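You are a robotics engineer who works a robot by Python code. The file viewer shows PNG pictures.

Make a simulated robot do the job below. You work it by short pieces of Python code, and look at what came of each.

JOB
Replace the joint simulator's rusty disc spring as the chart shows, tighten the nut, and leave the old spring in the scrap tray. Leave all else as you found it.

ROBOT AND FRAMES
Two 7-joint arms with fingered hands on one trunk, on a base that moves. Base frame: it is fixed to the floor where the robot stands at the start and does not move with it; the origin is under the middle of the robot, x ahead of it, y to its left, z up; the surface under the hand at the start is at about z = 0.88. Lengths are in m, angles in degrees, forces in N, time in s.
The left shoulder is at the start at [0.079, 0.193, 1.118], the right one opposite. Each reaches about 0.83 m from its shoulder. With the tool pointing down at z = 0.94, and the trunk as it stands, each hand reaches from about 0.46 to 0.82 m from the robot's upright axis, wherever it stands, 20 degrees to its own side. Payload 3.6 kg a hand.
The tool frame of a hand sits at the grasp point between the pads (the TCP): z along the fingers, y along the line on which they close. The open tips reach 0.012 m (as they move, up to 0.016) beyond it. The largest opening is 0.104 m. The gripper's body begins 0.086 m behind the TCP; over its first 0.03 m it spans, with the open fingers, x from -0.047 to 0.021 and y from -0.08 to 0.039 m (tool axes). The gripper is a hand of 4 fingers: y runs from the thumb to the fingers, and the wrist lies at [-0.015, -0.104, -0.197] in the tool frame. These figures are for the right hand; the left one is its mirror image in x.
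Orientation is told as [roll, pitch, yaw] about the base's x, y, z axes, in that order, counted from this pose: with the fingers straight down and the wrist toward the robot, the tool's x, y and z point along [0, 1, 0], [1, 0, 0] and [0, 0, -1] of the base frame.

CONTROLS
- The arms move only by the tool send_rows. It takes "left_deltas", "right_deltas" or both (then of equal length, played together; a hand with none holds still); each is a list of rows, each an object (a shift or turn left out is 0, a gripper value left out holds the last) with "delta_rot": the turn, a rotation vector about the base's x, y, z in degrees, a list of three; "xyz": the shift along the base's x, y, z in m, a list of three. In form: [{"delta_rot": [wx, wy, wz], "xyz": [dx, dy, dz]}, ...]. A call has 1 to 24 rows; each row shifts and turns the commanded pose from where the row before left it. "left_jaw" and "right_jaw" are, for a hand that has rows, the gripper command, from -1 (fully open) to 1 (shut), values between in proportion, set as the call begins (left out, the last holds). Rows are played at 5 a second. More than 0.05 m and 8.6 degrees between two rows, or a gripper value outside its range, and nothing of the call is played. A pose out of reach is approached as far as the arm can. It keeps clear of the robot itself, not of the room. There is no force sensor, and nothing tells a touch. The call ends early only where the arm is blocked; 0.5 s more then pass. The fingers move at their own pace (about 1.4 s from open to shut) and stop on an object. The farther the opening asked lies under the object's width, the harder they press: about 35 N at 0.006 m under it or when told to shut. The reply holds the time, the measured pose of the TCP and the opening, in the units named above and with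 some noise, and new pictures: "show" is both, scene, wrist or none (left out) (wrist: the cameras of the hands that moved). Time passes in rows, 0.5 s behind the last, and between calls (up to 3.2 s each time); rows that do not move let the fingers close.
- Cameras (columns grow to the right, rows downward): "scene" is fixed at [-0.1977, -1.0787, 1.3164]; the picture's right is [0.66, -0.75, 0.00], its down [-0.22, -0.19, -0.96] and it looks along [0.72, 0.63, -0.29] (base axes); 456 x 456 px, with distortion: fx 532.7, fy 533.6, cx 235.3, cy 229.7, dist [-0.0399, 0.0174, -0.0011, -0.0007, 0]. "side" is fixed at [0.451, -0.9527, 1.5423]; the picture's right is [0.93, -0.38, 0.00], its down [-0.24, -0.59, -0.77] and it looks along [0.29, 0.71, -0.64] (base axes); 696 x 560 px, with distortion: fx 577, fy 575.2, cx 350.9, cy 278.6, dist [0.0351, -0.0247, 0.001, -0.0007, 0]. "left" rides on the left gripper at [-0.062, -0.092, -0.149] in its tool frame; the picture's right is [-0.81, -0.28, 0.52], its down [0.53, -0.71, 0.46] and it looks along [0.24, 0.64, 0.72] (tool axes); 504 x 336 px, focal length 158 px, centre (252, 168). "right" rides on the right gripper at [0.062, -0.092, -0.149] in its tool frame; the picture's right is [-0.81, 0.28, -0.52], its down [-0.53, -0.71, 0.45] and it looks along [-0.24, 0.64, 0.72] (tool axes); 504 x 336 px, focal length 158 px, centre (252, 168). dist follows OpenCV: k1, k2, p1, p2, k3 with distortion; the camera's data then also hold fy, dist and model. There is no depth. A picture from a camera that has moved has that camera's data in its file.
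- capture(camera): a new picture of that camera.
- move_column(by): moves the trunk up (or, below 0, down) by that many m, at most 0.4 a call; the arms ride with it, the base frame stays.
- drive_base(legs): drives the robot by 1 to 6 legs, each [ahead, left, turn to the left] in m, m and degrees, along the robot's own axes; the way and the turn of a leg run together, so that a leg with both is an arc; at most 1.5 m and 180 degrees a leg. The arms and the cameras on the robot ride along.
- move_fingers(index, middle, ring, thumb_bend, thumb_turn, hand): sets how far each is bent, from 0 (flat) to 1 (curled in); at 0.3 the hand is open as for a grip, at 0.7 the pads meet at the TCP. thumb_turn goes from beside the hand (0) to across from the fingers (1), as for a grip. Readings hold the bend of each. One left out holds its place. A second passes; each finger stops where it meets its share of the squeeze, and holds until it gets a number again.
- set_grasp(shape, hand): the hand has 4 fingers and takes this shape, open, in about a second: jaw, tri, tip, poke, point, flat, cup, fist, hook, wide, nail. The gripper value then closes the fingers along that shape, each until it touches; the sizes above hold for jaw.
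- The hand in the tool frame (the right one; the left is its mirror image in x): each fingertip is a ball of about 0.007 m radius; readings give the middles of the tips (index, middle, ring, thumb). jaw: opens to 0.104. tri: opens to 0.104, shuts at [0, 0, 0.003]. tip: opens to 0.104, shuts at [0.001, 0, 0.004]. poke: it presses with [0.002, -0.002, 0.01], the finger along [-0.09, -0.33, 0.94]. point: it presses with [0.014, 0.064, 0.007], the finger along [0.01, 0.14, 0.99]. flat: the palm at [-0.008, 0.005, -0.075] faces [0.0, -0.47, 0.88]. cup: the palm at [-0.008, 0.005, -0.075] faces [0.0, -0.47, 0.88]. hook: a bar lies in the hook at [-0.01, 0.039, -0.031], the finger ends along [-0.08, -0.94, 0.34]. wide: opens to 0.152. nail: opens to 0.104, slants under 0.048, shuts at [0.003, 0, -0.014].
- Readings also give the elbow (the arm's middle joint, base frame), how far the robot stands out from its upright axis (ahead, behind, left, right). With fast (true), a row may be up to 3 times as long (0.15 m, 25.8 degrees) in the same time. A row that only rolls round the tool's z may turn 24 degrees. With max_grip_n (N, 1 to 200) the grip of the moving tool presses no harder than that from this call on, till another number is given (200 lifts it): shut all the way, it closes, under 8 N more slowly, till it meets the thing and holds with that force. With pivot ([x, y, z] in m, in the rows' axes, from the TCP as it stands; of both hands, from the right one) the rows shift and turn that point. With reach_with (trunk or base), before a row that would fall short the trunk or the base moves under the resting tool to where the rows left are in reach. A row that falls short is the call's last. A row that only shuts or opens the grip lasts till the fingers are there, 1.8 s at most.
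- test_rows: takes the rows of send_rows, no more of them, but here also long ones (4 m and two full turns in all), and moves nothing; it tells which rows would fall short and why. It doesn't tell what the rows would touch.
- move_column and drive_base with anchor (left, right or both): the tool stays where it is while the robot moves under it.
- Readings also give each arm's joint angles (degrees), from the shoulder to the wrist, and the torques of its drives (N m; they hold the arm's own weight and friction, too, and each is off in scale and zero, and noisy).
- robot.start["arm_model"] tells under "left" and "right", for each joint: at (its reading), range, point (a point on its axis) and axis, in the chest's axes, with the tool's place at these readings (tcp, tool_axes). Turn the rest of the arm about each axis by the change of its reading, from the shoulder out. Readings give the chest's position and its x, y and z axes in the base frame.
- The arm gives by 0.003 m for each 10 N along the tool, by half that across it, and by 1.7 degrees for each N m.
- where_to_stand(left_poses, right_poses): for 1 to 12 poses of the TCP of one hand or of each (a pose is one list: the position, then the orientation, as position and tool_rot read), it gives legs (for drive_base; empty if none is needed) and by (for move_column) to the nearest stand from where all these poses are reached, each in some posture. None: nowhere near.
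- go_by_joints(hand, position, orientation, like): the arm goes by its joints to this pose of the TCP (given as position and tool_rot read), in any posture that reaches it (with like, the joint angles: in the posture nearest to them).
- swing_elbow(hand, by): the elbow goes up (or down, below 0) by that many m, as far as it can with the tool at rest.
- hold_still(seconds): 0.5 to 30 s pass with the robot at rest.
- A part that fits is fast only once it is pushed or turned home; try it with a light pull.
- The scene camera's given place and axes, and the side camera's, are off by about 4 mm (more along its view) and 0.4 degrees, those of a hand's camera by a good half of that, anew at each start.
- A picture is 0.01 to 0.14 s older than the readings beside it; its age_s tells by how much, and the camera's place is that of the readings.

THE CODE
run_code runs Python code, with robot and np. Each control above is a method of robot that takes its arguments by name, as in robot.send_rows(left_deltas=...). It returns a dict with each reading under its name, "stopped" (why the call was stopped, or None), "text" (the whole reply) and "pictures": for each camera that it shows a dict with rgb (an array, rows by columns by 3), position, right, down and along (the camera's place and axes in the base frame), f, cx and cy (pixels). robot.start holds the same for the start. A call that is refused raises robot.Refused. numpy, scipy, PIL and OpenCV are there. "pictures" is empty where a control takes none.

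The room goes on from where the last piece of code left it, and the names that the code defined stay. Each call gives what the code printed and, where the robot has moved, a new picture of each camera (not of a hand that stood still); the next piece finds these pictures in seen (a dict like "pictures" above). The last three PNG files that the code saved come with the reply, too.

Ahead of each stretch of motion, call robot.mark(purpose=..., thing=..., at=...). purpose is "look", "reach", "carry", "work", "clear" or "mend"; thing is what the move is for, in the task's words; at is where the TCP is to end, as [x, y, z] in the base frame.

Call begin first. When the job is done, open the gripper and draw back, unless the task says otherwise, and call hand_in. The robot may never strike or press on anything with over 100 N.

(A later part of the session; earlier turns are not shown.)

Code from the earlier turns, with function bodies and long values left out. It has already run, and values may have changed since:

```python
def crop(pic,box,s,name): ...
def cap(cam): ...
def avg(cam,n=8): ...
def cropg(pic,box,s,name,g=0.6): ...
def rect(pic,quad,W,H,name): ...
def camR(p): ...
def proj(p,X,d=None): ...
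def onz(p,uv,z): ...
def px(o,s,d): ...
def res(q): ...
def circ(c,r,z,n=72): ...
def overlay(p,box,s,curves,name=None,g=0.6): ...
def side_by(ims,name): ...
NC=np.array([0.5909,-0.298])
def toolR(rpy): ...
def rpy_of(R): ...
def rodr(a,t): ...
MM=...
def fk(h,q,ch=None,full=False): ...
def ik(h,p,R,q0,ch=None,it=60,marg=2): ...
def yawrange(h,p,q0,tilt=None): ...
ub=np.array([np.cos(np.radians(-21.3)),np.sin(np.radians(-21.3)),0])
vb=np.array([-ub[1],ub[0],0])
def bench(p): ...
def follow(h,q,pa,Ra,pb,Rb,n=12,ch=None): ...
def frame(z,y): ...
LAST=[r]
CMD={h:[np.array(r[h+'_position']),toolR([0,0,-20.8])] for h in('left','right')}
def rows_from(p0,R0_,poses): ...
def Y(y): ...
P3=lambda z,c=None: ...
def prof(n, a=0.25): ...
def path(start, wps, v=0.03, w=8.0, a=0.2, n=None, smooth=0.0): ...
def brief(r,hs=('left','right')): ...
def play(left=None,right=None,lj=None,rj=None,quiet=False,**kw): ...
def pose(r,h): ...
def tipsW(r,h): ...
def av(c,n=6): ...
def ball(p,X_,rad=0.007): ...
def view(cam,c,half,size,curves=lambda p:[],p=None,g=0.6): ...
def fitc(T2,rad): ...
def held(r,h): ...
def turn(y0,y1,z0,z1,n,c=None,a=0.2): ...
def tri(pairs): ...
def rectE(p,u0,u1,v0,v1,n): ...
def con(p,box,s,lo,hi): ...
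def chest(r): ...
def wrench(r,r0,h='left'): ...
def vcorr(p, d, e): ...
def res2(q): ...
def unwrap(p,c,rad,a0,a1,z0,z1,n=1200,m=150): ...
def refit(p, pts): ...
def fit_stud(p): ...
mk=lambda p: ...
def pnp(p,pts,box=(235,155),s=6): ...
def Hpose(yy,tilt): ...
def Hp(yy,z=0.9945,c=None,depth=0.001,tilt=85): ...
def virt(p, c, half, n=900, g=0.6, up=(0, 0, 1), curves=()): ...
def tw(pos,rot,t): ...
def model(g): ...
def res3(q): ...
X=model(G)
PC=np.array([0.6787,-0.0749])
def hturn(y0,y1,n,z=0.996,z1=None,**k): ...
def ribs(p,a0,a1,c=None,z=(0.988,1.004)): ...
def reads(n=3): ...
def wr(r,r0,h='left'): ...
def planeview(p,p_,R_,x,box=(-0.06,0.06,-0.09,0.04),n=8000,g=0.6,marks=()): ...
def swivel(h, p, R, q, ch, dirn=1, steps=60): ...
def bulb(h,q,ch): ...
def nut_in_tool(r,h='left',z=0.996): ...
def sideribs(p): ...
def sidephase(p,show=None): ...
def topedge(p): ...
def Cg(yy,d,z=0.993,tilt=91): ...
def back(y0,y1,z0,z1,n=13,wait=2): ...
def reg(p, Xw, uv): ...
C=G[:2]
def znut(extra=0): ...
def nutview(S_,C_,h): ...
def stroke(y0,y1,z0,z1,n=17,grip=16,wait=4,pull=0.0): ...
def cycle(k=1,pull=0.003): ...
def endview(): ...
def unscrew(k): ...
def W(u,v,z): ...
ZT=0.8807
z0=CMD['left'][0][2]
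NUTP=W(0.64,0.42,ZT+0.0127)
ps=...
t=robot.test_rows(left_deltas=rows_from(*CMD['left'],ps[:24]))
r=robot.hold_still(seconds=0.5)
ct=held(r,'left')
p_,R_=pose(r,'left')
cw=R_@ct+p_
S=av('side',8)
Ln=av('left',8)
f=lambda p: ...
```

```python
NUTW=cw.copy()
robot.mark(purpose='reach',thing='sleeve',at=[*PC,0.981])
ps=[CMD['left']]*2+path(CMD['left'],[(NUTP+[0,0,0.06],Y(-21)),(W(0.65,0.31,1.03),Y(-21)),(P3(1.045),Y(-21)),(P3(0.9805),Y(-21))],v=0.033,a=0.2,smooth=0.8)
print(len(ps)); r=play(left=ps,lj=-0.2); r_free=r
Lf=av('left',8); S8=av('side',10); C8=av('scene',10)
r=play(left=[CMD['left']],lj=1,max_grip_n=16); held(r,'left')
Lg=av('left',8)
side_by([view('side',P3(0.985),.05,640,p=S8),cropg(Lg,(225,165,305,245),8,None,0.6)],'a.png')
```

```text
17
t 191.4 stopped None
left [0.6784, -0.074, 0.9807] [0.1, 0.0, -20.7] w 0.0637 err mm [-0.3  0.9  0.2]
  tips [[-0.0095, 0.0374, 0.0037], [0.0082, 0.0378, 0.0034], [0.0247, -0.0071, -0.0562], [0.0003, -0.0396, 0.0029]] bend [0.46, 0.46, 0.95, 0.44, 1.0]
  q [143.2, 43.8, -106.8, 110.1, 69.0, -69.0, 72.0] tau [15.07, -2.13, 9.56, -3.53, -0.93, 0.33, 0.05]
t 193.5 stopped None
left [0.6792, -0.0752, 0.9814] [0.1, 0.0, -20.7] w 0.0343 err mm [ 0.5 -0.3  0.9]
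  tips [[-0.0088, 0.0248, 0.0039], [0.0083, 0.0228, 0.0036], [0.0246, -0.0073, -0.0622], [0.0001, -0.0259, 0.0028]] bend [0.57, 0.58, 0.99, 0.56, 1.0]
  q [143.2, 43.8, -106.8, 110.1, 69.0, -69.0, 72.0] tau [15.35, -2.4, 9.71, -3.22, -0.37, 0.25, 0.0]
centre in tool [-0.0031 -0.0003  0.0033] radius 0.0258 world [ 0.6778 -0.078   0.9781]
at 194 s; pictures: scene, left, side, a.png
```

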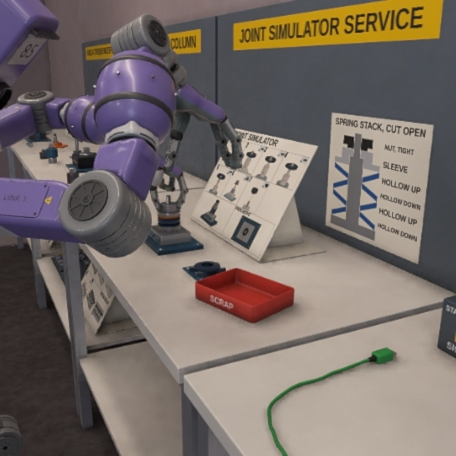

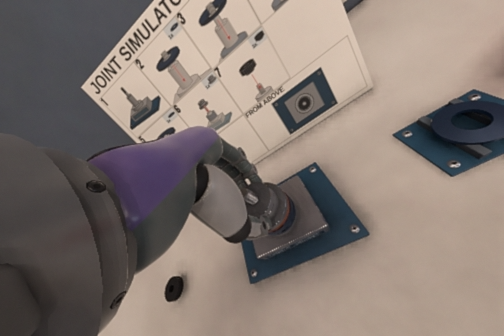

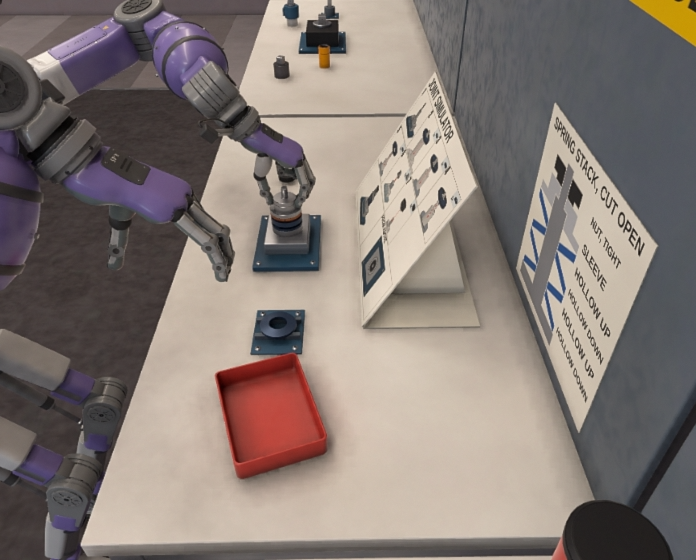

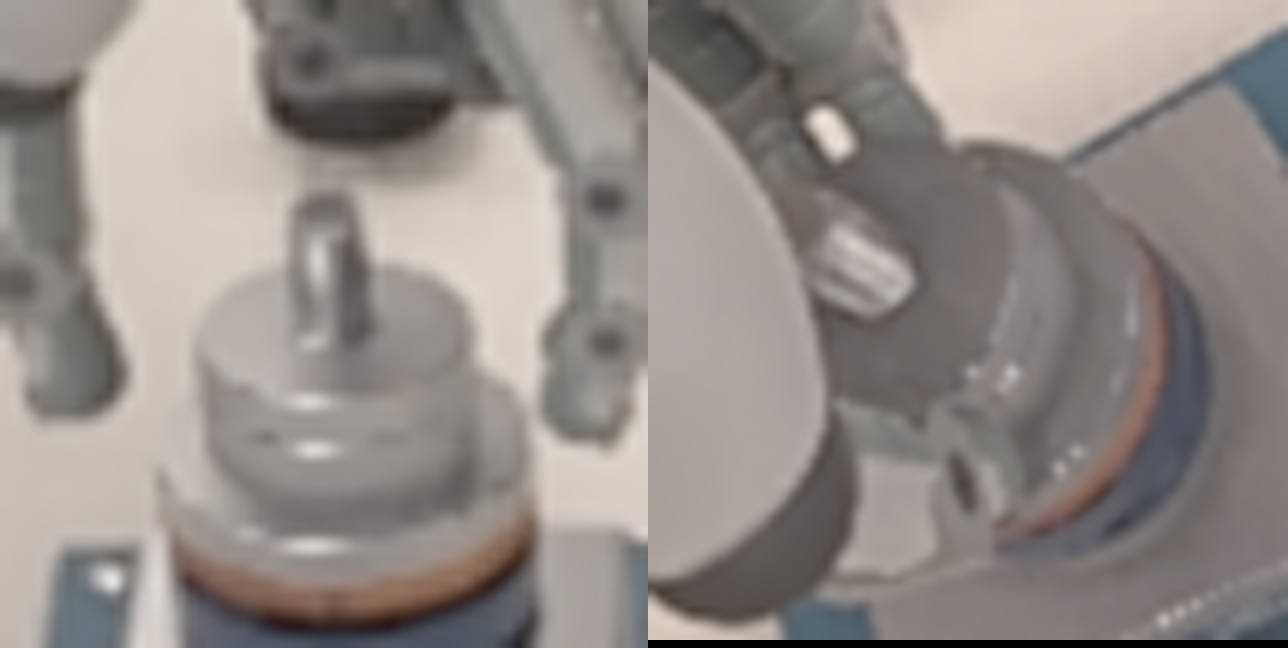

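```python
SLV_ON=[np.array(r['left_position']),CMD['left'][0].copy()]; Lref_sleeve=Lg
SLVP=W(0.64,0.33,0.9038)
robot.mark(purpose='carry',thing='sleeve: lift off and set aside',at=list(SLVP))
ps=[(P3(0.9805+0.064*t),Y(-21)) for t in prof(9,0.3)]
r=play(left=ps); held(r,'left')
S9=av('side',10); C9=av('scene',10); Lh=av('left',8)
side_by([view('side',P3(0.99),.06,640,p=S9),view('scene',P3(0.99),.06,640,p=C9)],'a.png')
side_by([cropg(p,(225,165,325,265),7,None,0.6) for p in(Lg,Lh)],'b.png')
```

```text
t 195.8 stopped None
left [0.6799, -0.075, 1.0445] [0.1, 0.0, -20.8] w 0.0333 err mm [ 1.2 -0.1  0. ]
  tips [[-0.0088, 0.0248, 0.0039], [0.0083, 0.0228, 0.0036], [0.0249, -0.0052, -0.0651], [0.0001, -0.0259, 0.0028]] bend [0.57, 0.58, 1.0, 0.55, 1.0]
  q [148.4, 42.7, -102.6, 106.2, 77.1, -73.8, 66.2] tau [16.82, -2.82, 10.09, -4.24, -1.02, 0.33, 0.08]
centre in tool [-0.0031 -0.0003  0.0033] radius 0.0258 world [ 0.6785 -0.0778  1.0412]
at 196 s; pictures: scene, left, side, a.png, b.png
```

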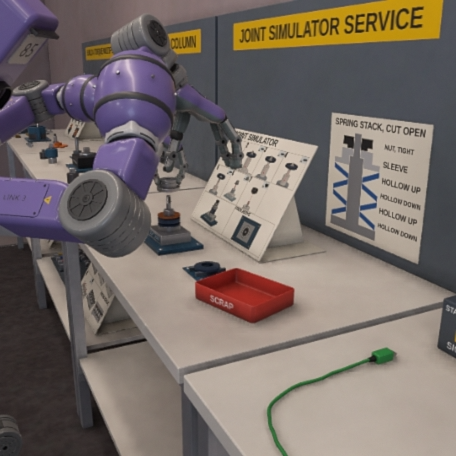

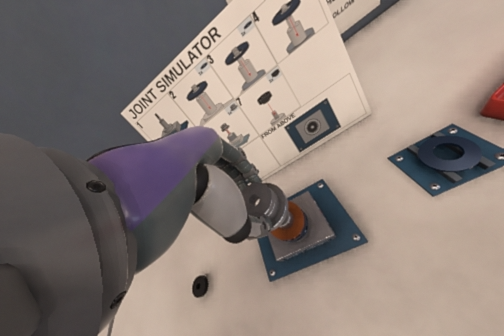

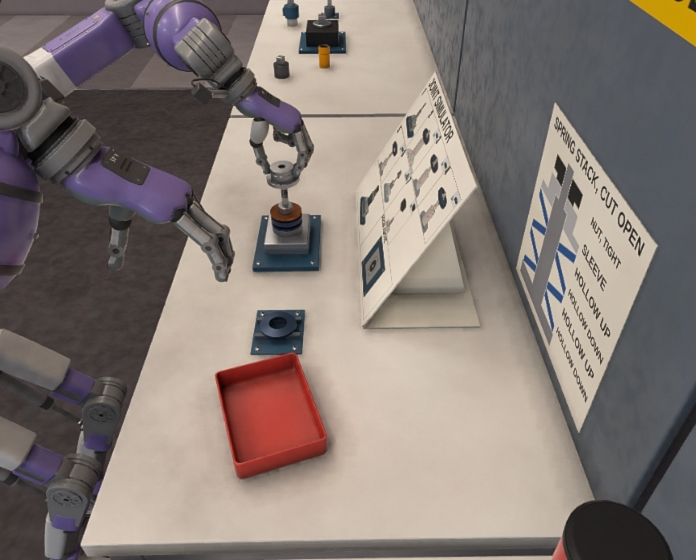

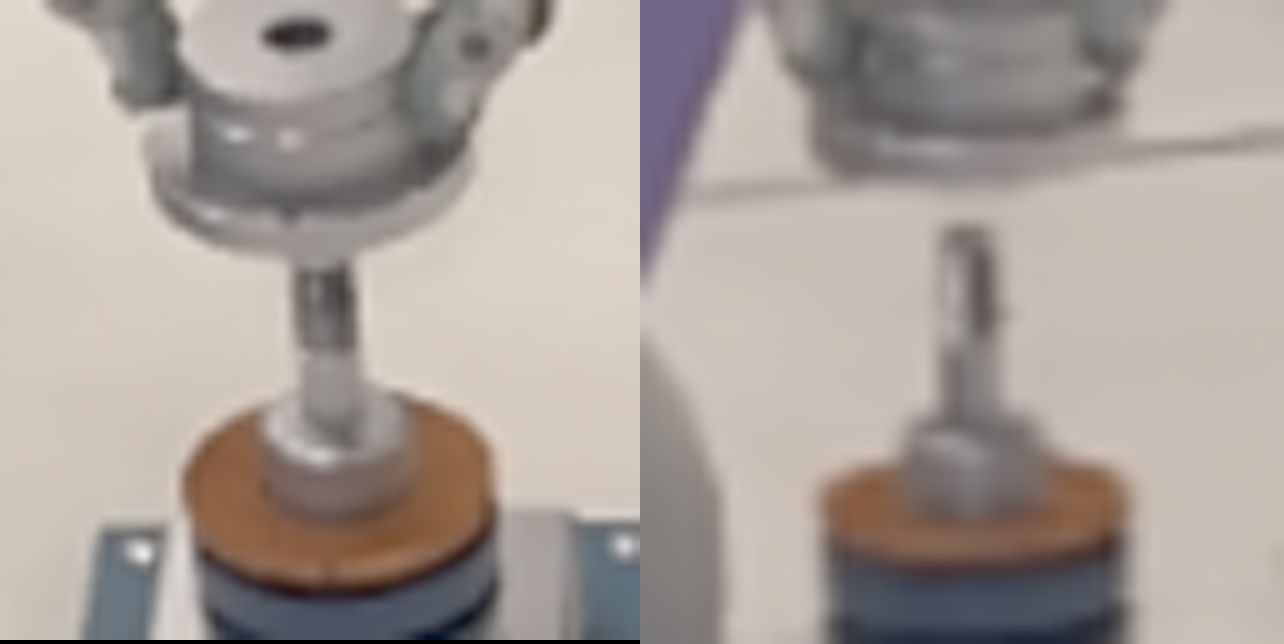

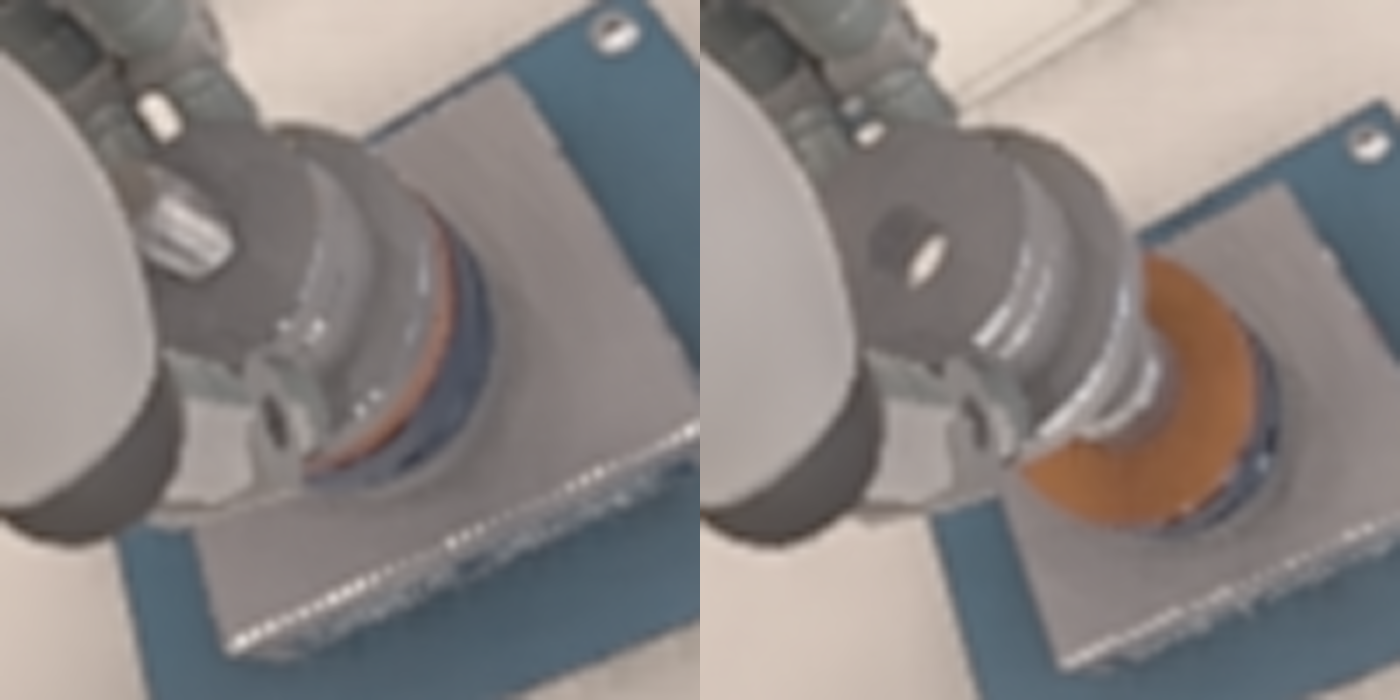

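```python
r=robot.set_grasp(shape='tri',hand='right')
CMD['right']=[np.array(r['right_position']),toolR(r['right_tool_rot'])]; print(CMD['right'][0],r['right_tool_rot'])
pl=path(CMD['left'],[(W(0.645,0.30,1.04),Y(-21)),(SLVP+[0,0,0.06],Y(-21)),(SLVP+[0,0,0.008],Y(-21))],v=0.028,a=0.2,smooth=1.0)+[(SLVP+[0,0,0.003],Y(-21)),(SLVP+[0,0,-0.0005],Y(-21))]
pr=path(CMD['right'],[(W(0.64,-0.03,1.07),Y(-10))],n=len(pl),a=0.3)
print(len(pl)); r=play(left=pl,right=pr,rj=-0.5); ct=held(r,'left'); SLVW=np.array(r['left_position'])
Rr=av('right',8)
side_by([view('side',SLVP,.06,600),cropg(av('left',6),(215,155,315,255),6,None,0.6)],'a.png')
overlay(Rr,(60,20,330,220),5,[circ(C,.0285,.958),circ(NC,.0285,.897),X['top'][None]]+[X[k][None] for k in X if k[:2] in('hs','ms')],'b.png')
```

```text
[ 0.4564 -0.4188  1.1532] [0.1, -0.1, -21.0]
14
t 200.0 stopped None
left [0.7167, 0.0743, 0.9049] [0.1, 0.0, -20.8] w 0.0328 err mm [ 0.5 -0.7  1.6]
  tips [[-0.0088, 0.0239, 0.0037], [0.0086, 0.0229, 0.0043], [0.0259, -0.0037, -0.0666], [0.0013, -0.0268, 0.0038]] bend [0.57, 0.58, 1.0, 0.58, 1.0]
  q [138.7, 67.6, -114.3, 112.6, 62.6, -55.3, 55.5] tau [13.83, -3.24, 10.81, -2.05, -0.73, 0.47, 0.02]
right [0.5846, -0.2603, 1.0708] [-0.2, 0.2, -10.1] w 0.0785 err mm [-0.8  0.1  0.8]
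  tips [[0.0086, 0.0461, 0.0038], [-0.0093, 0.0465, 0.004], [-0.0253, -0.0073, -0.0548], [-0.0002, -0.0473, 0.0037]] bend [0.4, 0.4, 0.95, 0.39, 0.99]
  q [121.6, 34.7, -62.0, 106.9, -113.8, 97.0, -126.4] tau [13.23, -0.1, 7.29, -1.18, -0.37, -0.62, 0.19]
centre in tool [-0.0015 -0.001   0.0039] radius 0.0259 world [0.7152 0.0733 0.901 ]
at 200 s; pictures: scene, right, left, side, a.png, b.png
```

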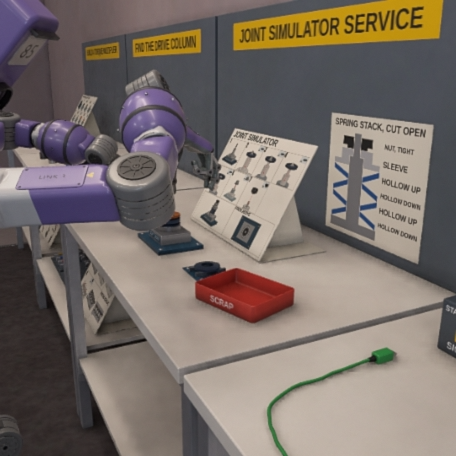

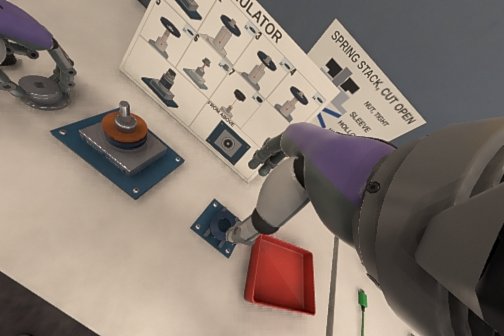

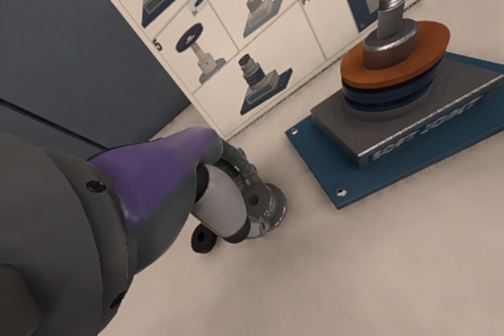

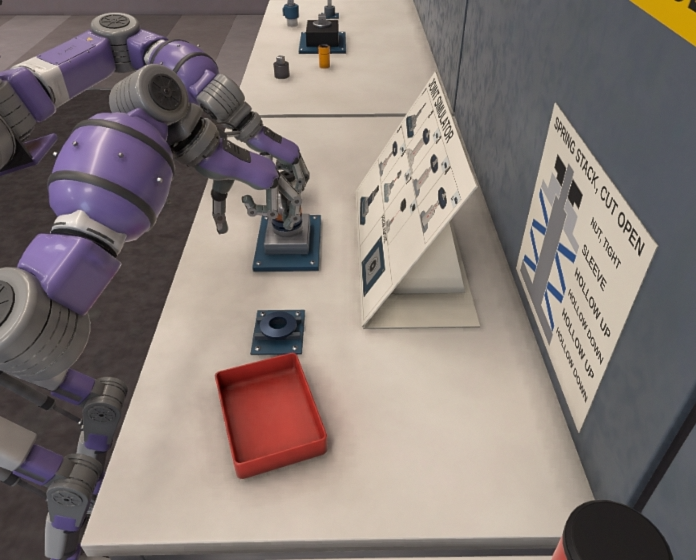

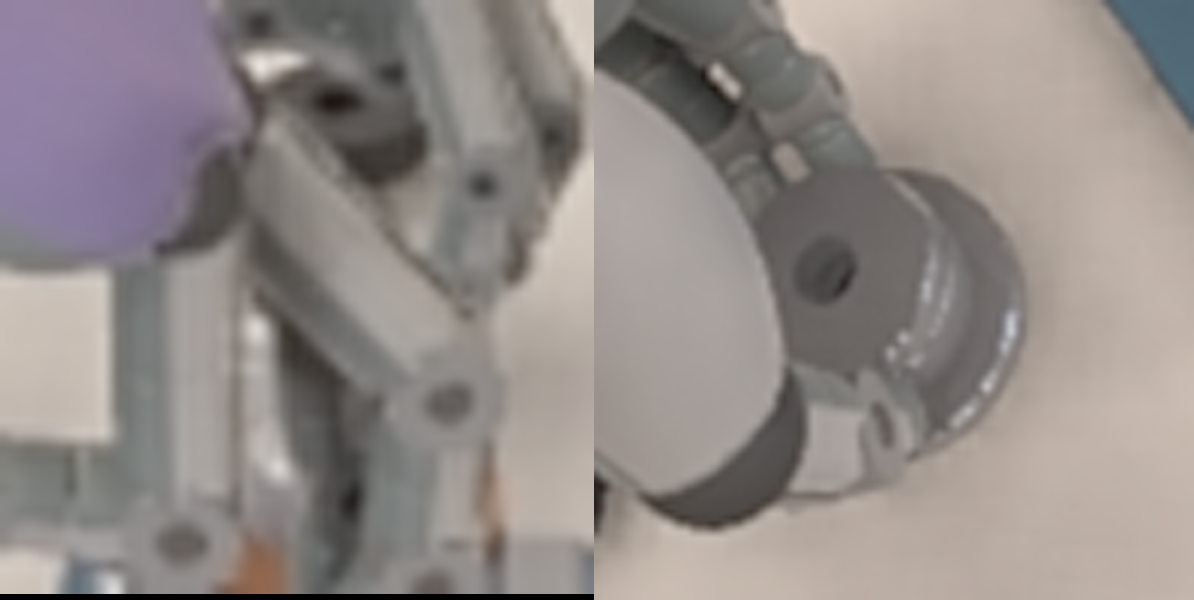

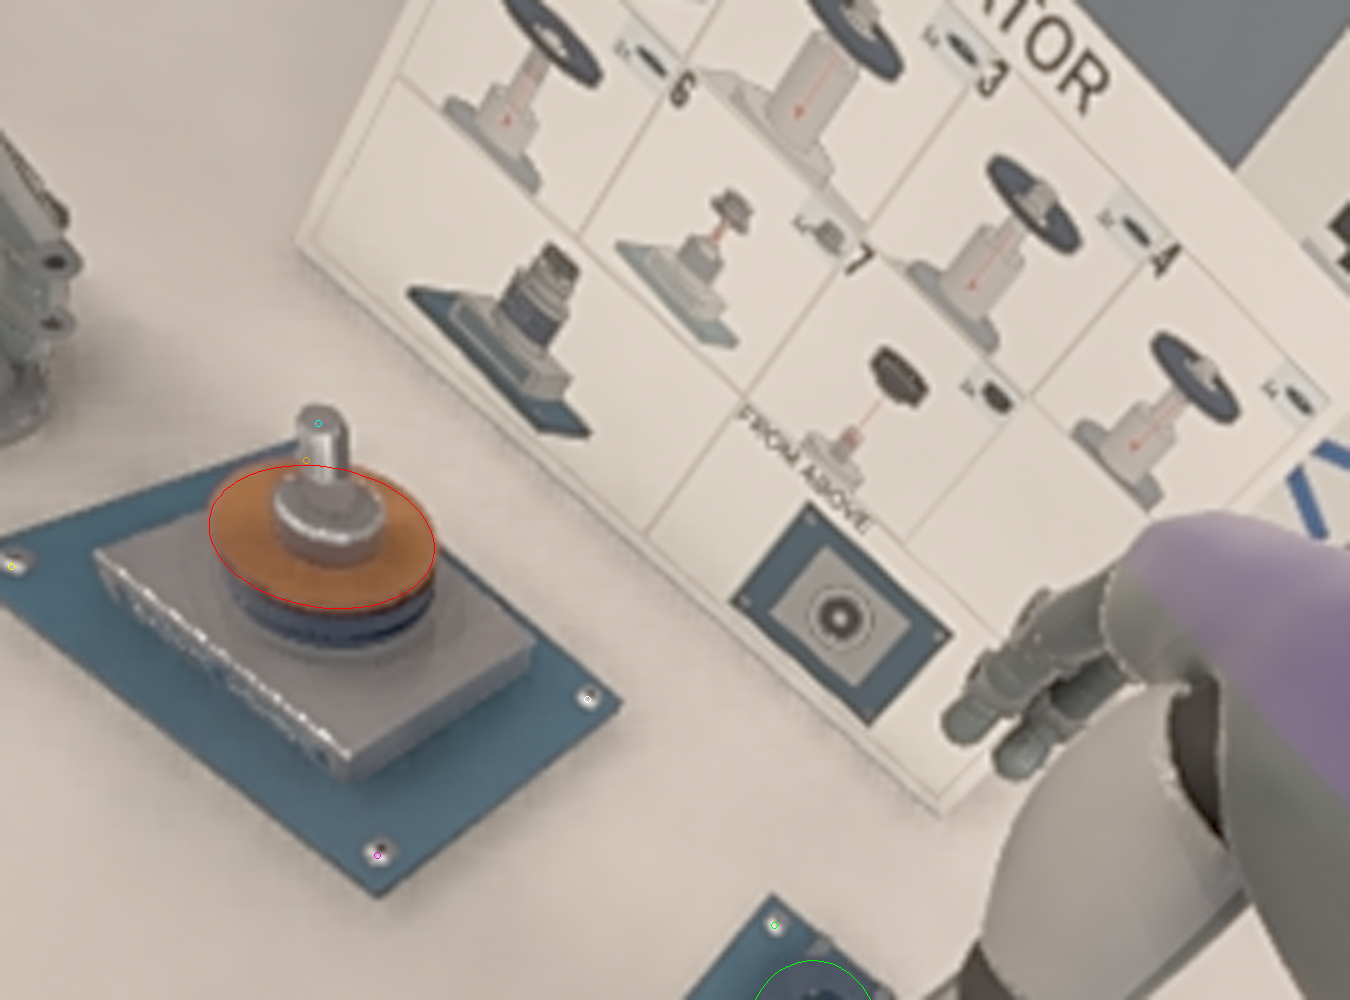

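```python
import inspect
Sd=av('side',4); Sc=av('scene',4); Rr=av('right',4); Ll=av('left',4)
cropg(Sd,(0,0,696,560),2,'side.png',0.7); cropg(Sc,(0,0,456,456),2,'scene.png',0.7); cropg(Rr,(0,0,504,336),2,'right.png',0.7)
```

```text
at 200 s; pictures: side.png, scene.png, right.png
```

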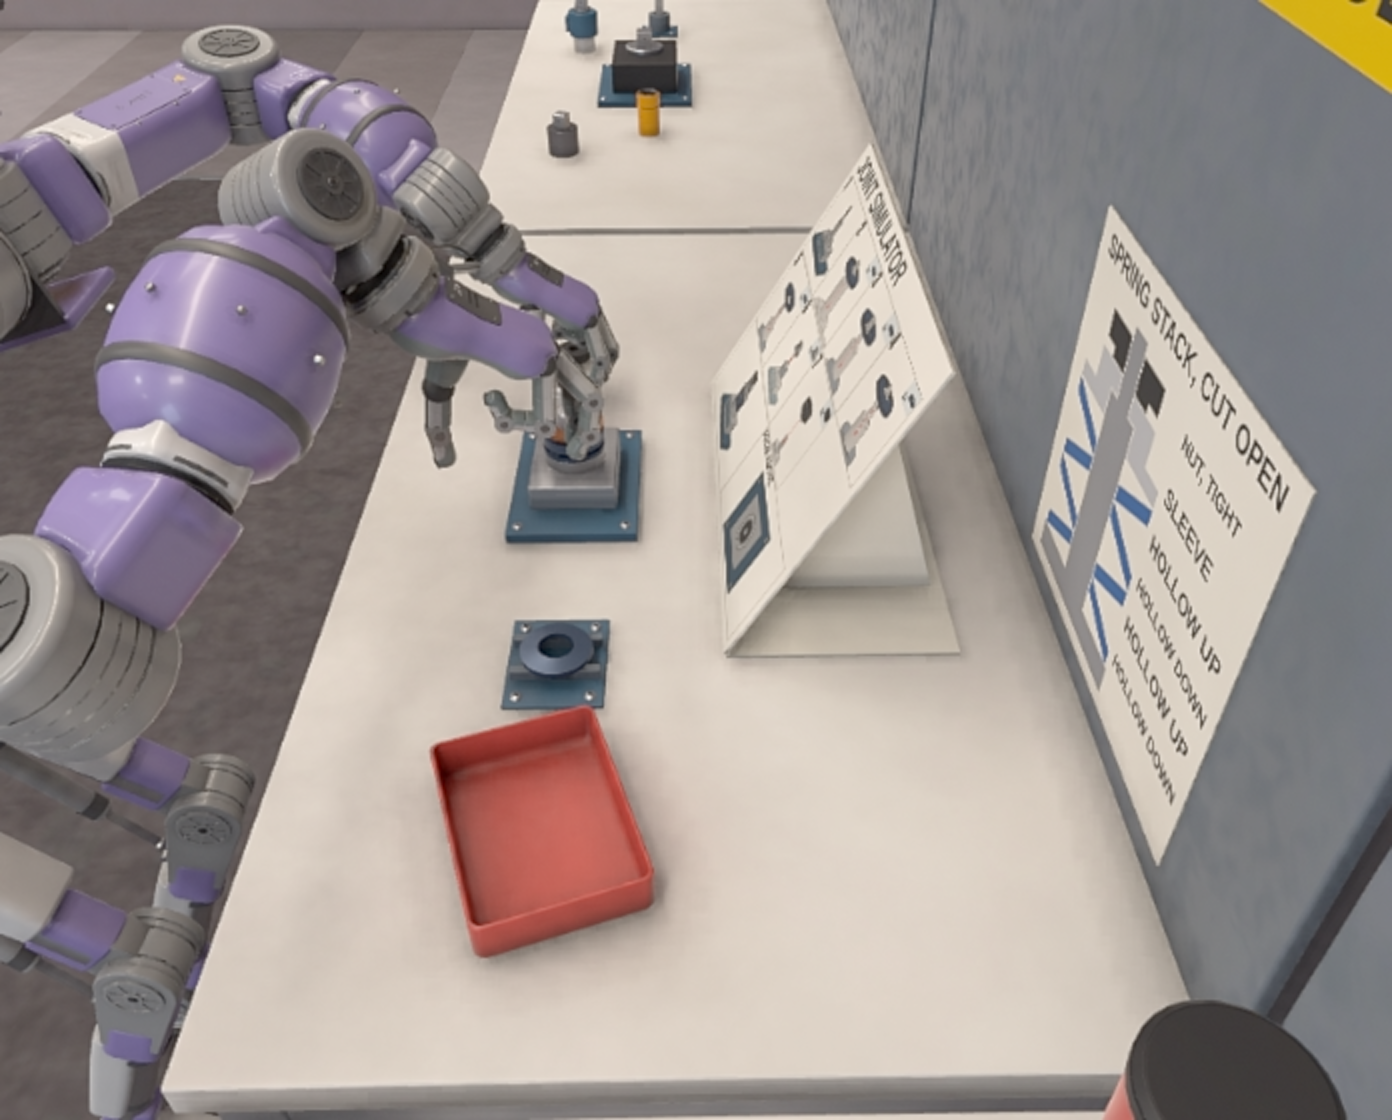

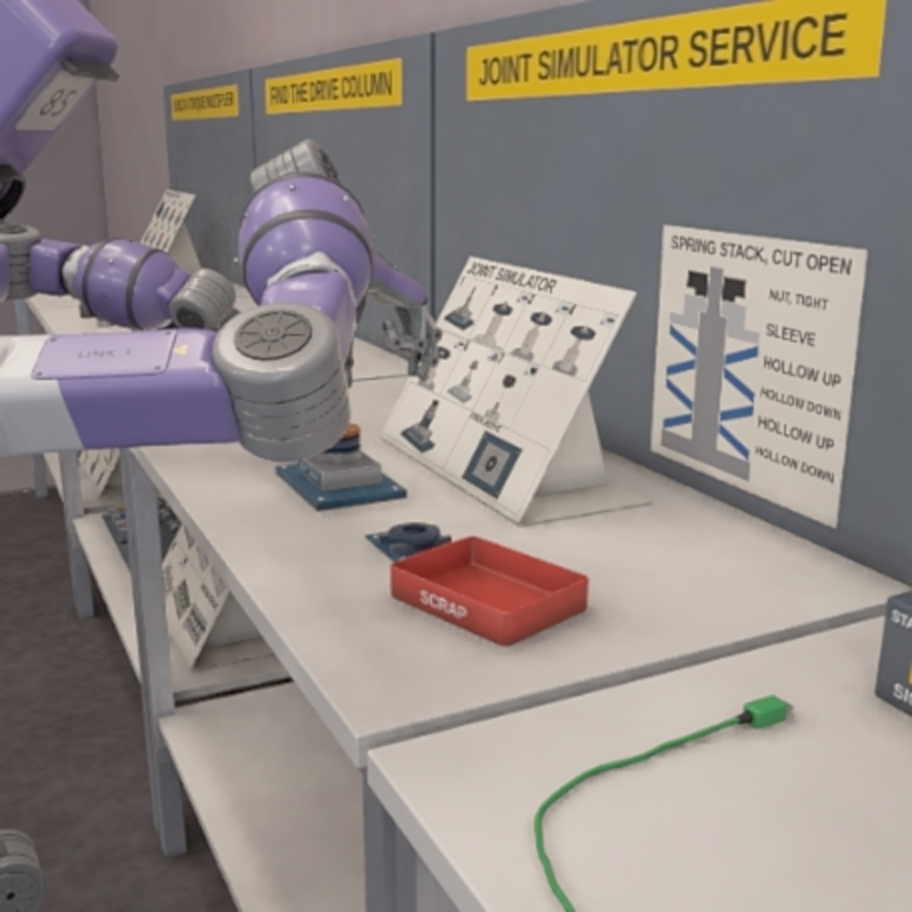

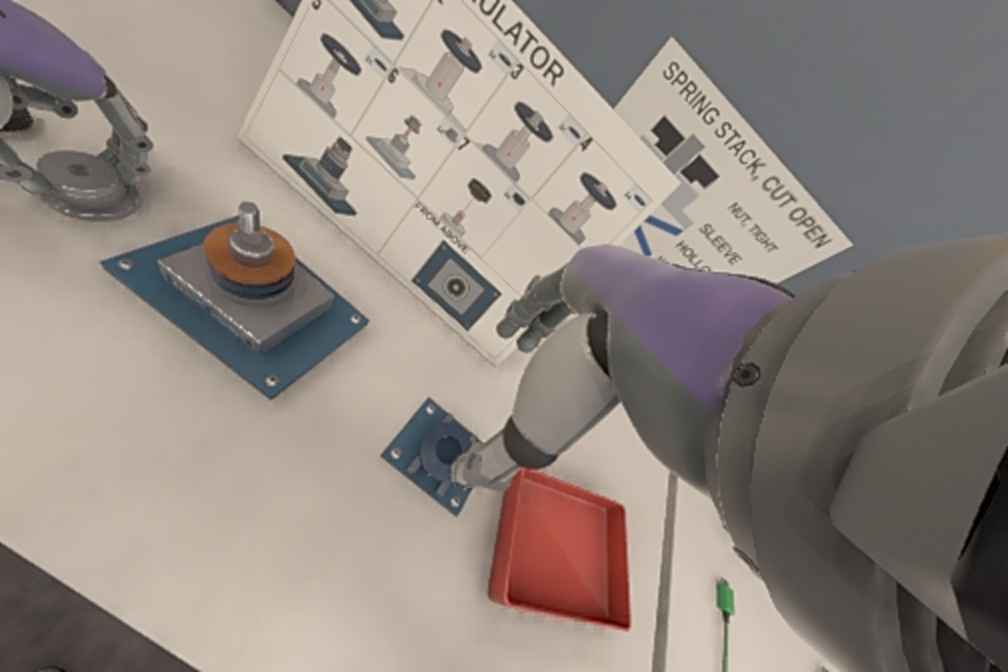

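```python
Sd=av('side',8); Rr=av('right',8); Sc=av('scene',8)
nb=bench(np.array([NC[0],NC[1],0])); print(NC,nb)
def seg(a,b): return np.linspace(a,b,10)
rails=[seg(W(nb[0]-.036,nb[1]+dv,.893),W(nb[0]+.036,nb[1]+dv,.893)) for dv in(-.02,-.01,.01,.02)]
cv_=[circ(NC,.0285,.8975),circ(NC,.0135,.902)]+rails
a=virt(Sd,[NC[0],NC[1],.895],.055,700,curves=cv_); b=virt(Rr,[NC[0],NC[1],.895],.055,700,curves=cv_,up=ub)
side_by([a,b],'new.png')
cv_=[circ(C,.0285,.958),circ(C,.0285,.9535),circ(C,.0285,.949),circ(C,.0135,.968),circ(C,.005,1.007)]
side_by([virt(Rr,P3(.96),.055,700,curves=cv_),virt(Rr,P3(.96),.055,700)],'old.png')
r=LAST[-1]; print({k:r[k] for k in r if k not in('text','pictures')})
```

```text
[ 0.5909 -0.298 ] [ 0.6588 -0.063   0.    ]
{'stopped': None, 'clock': 200.0, 'left_position': [0.7167, 0.0743, 0.9049], 'left_tool_rot': [0.1, 0.0, -20.8], 'left_width': 0.0328, 'left_shape': 'tri', 'left_bend': [0.57, 0.58, 1.0, 0.58, 1.0], 'left_fingertips': [[-0.0088, 0.0239, 0.0037], [0.0086, 0.0229, 0.0043], [0.0259, -0.0037, -0.0666], [0.0013, -0.0268, 0.0038]], 'left_joint angles': [138.7, 67.6, -114.3, 112.6, 62.6, -55.3, 55.5], 'left_joint torques': [13.83, -3.24, 10.81, -2.05, -0.73, 0.47, 0.02], 'left_elbow': [0.475, 0.3655, 1.1506], 'right_position': [0.5846, -0.2603, 1.0708], 'right_tool_rot': [-0.2, 0.2, -10.1], 'right_width': 0.0785, 'right_shape': 'tri', 'right_bend': [0.4, 0.4, 0.95, 0.39, 0.99], 'right_fingertips': [[0.0086, 0.0461, 0.0038], [-0.0093, 0.0465, 0.004], [-0.0253, -0.0073, -0.0548], [-0.0002, -0.0473, 0.0037]], 'right_joint angles': [121.6, 34.7, -62.0, 106.9, -113.8, 97.0, -126.4], 'right_joint torques': [13.23, -0.1, 7.29, -1.18, -0.37, -0.62, 0.19], 'right_elbow': [0.3053, -0.4436, 1.1387], "left joints allow a turn about the tool's z of": [190.0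, -140.0], "right joints allow a turn about the tool's z of": [130.0, -40.0], 'trunk travel left (down, up)': [-0.354, 0.182], 'robot x, y, heading': [0.1027, 0.0081, -21.0], 'stands out': [0.62, 0.272, 0.543, 0.421], 'chest position': [0.1594, -0.0157, 1.1306], 'chest axes': [[0.7972, -0.3038, -0.5217], [0.3561, 0.9345, -0.0001], [0.4875, -0.1857, 0.8531]]}
at 200 s; pictures: new.png, old.png
```

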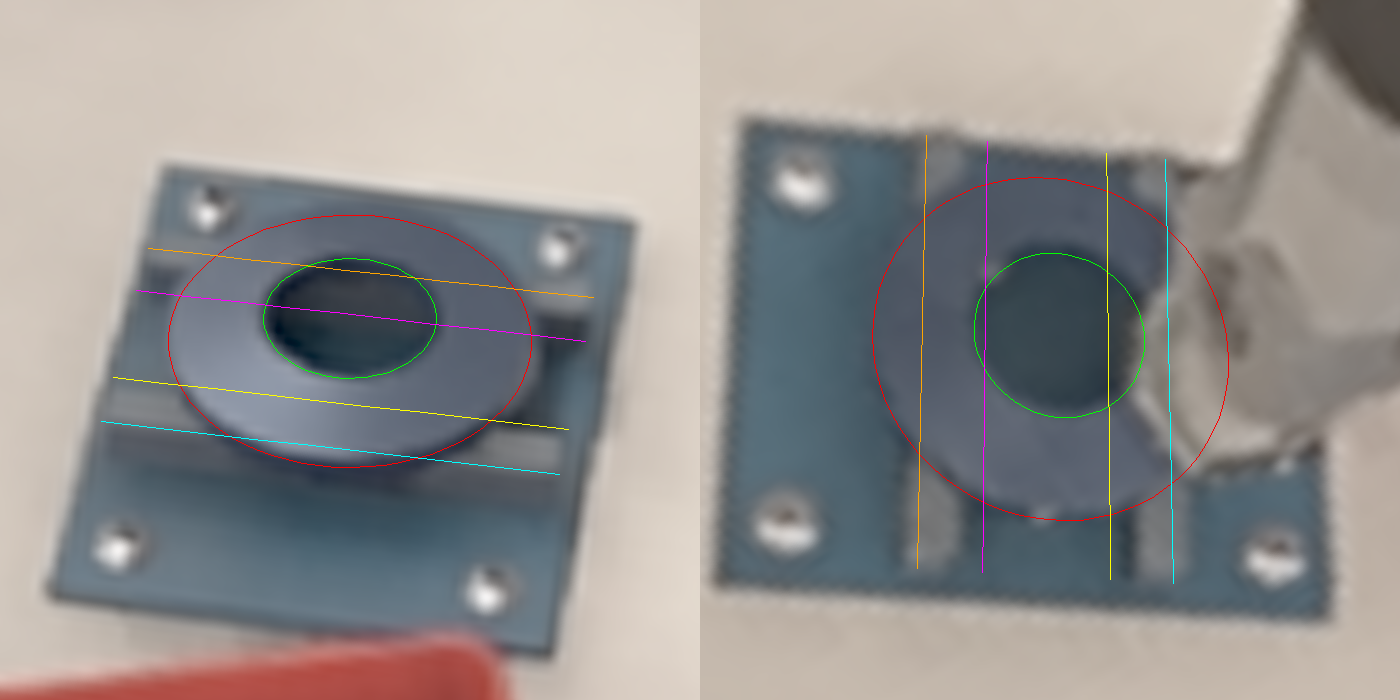

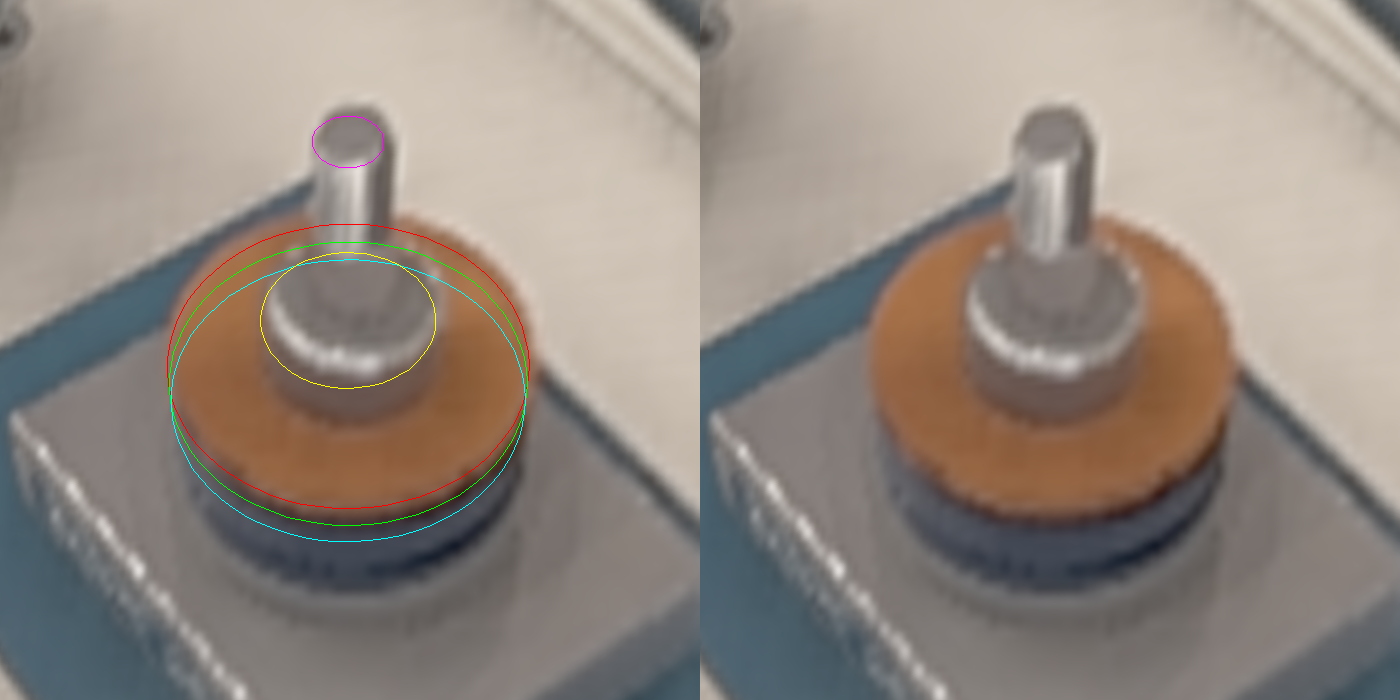

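```python
r=LAST[-1]; ch=chest(r); qR=np.array(r['right_joint angles']); qL=np.array(r['left_joint angles'])
print(MM['right']['rg'].T); print(MM['left']['rg'].T)
pR,RR_=CMD['right']
for nm,p in [('post',P3(0.96)),('tray',np.array([0.531,-0.456,0.90])),('new',np.array([*NC[:2],0.8985]))]:
    for y in(-111,-60,-21,0,20,35,50,69):
        q,e,mm=follow('right',qR,pR,RR_,p,Y(y),n=16,ch=ch)
        print(nm,y,q.round(0),round(e,4),round(mm,0),bench(fk('right',q,ch,True)[2][3]).round(3))
```

```text
[[ -66.  -23. -147.    2. -164. -115. -172.]
 [ 170.  147.  147.  144.  164.  115.  172.]]
[[ -66.  -23. -147.    2. -164. -115. -172.]
 [ 170.  147.  147.  144.  164.  115.  172.]]
post -111 [ 133.  -21. -101.   42.  -97.  113.  -46.] 0.0152 0 [ 0.448 -0.009  1.172]
post -60 [ 119.  -15.  -78.   60. -134.  111.  -77.] 0.0 4.0 [ 0.465 -0.037  1.115]
post -21 [ 117.   -1.  -77.   81. -133.   94. -104.] 0.0 21.0 [ 0.484 -0.114  1.101]
post 0 [ 115.    5.  -75.   85. -129.   83. -124.] 0.0 28.0 [ 0.485 -0.145  1.092]
post 20 [ 113.    8.  -72.   84. -120.   74. -148.] 0.0 24.0 [ 0.484 -0.162  1.084]
post 35 [ 112.    8.  -69.   79. -111.   71. -168.] 0.0 4.0 [ 0.483 -0.165  1.08 ]
post 50 [ 128.   18.  -89.   85.  -90.   57. -170.] 0.0038 0 [ 0.477 -0.214  1.157]
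post 69 [ 133.   25.  -92.   90.  -86.   56. -170.] 0.0164 0 [ 0.462 -0.254  1.178]
tray -111 [ 121.   40.  -94.   88. -116.  113.  -46.] 0.0002 2.0 [ 0.433 -0.324  1.118]
tray -60 [ 103.   54.  -70.  108. -136.   96.  -94.] 0.0 19.0 [ 0.37  -0.386  1.064]
tray -21 [  98.   65.  -65.  109. -124.   69. -135.] 0.0 35.0 [ 0.324 -0.419  1.068]
tray 0 [  96.   66.  -62.  103. -108.   61. -165.] 0.0 7.0 [ 0.316 -0.423  1.068]
tray 20 [ 138.   63. -107.  105.  -90.   49. -170.] 0.0041 0 [ 0.337 -0.413  1.159]
tray 35 [ 136.   61. -101.  106.  -90.   53. -170.] 0.0133 0 [ 0.348 -0.406  1.159]
tray 50 [ 131.   58.  -91.  106.  -90.   59. -170.] 0.0099 0 [ 0.362 -0.397  1.151]
tray 69 [ 135.   57.  -95.  106.  -88.   58. -170.] 0.0217 0 [ 0.364 -0.394  1.164]
new -111 [ 126.   14. -102.   76. -101.  113.  -31.] 0.0002 2.0 [ 0.482 -0.195  1.139]
new -60 [ 107.   29.  -76.  103. -138.  110.  -79.] 0.0 5.0 [ 0.453 -0.272  1.053]
new -21 [ 103.   41.  -72.  111. -135.   85. -114.] 0.0002 29.0 [ 0.419 -0.33   1.05 ]
new 0 [ 101.   45.  -69.  109. -125.   72. -139.] 0.0002 33.0 [ 0.403 -0.349  1.048]
new 20 [ 100.   46.  -66.  103. -111.   65. -167.] 0.0002 5.0 [ 0.398 -0.354  1.045]
new 35 [ 133.   47. -104.  103.  -90.   46. -170.] 0.0036 0 [ 0.403 -0.358  1.16 ]
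new 50 [ 131.   47.  -95.  103.  -90.   54. -170.] 0.0053 0 [ 0.404 -0.358  1.155]
new 69 [ 130.   47.  -90.  104.  -90.   58. -170.] 0.0111 0 [ 0.406 -0.356  1.153]
at 200 s; pictures: none, as the robot has not moved
```

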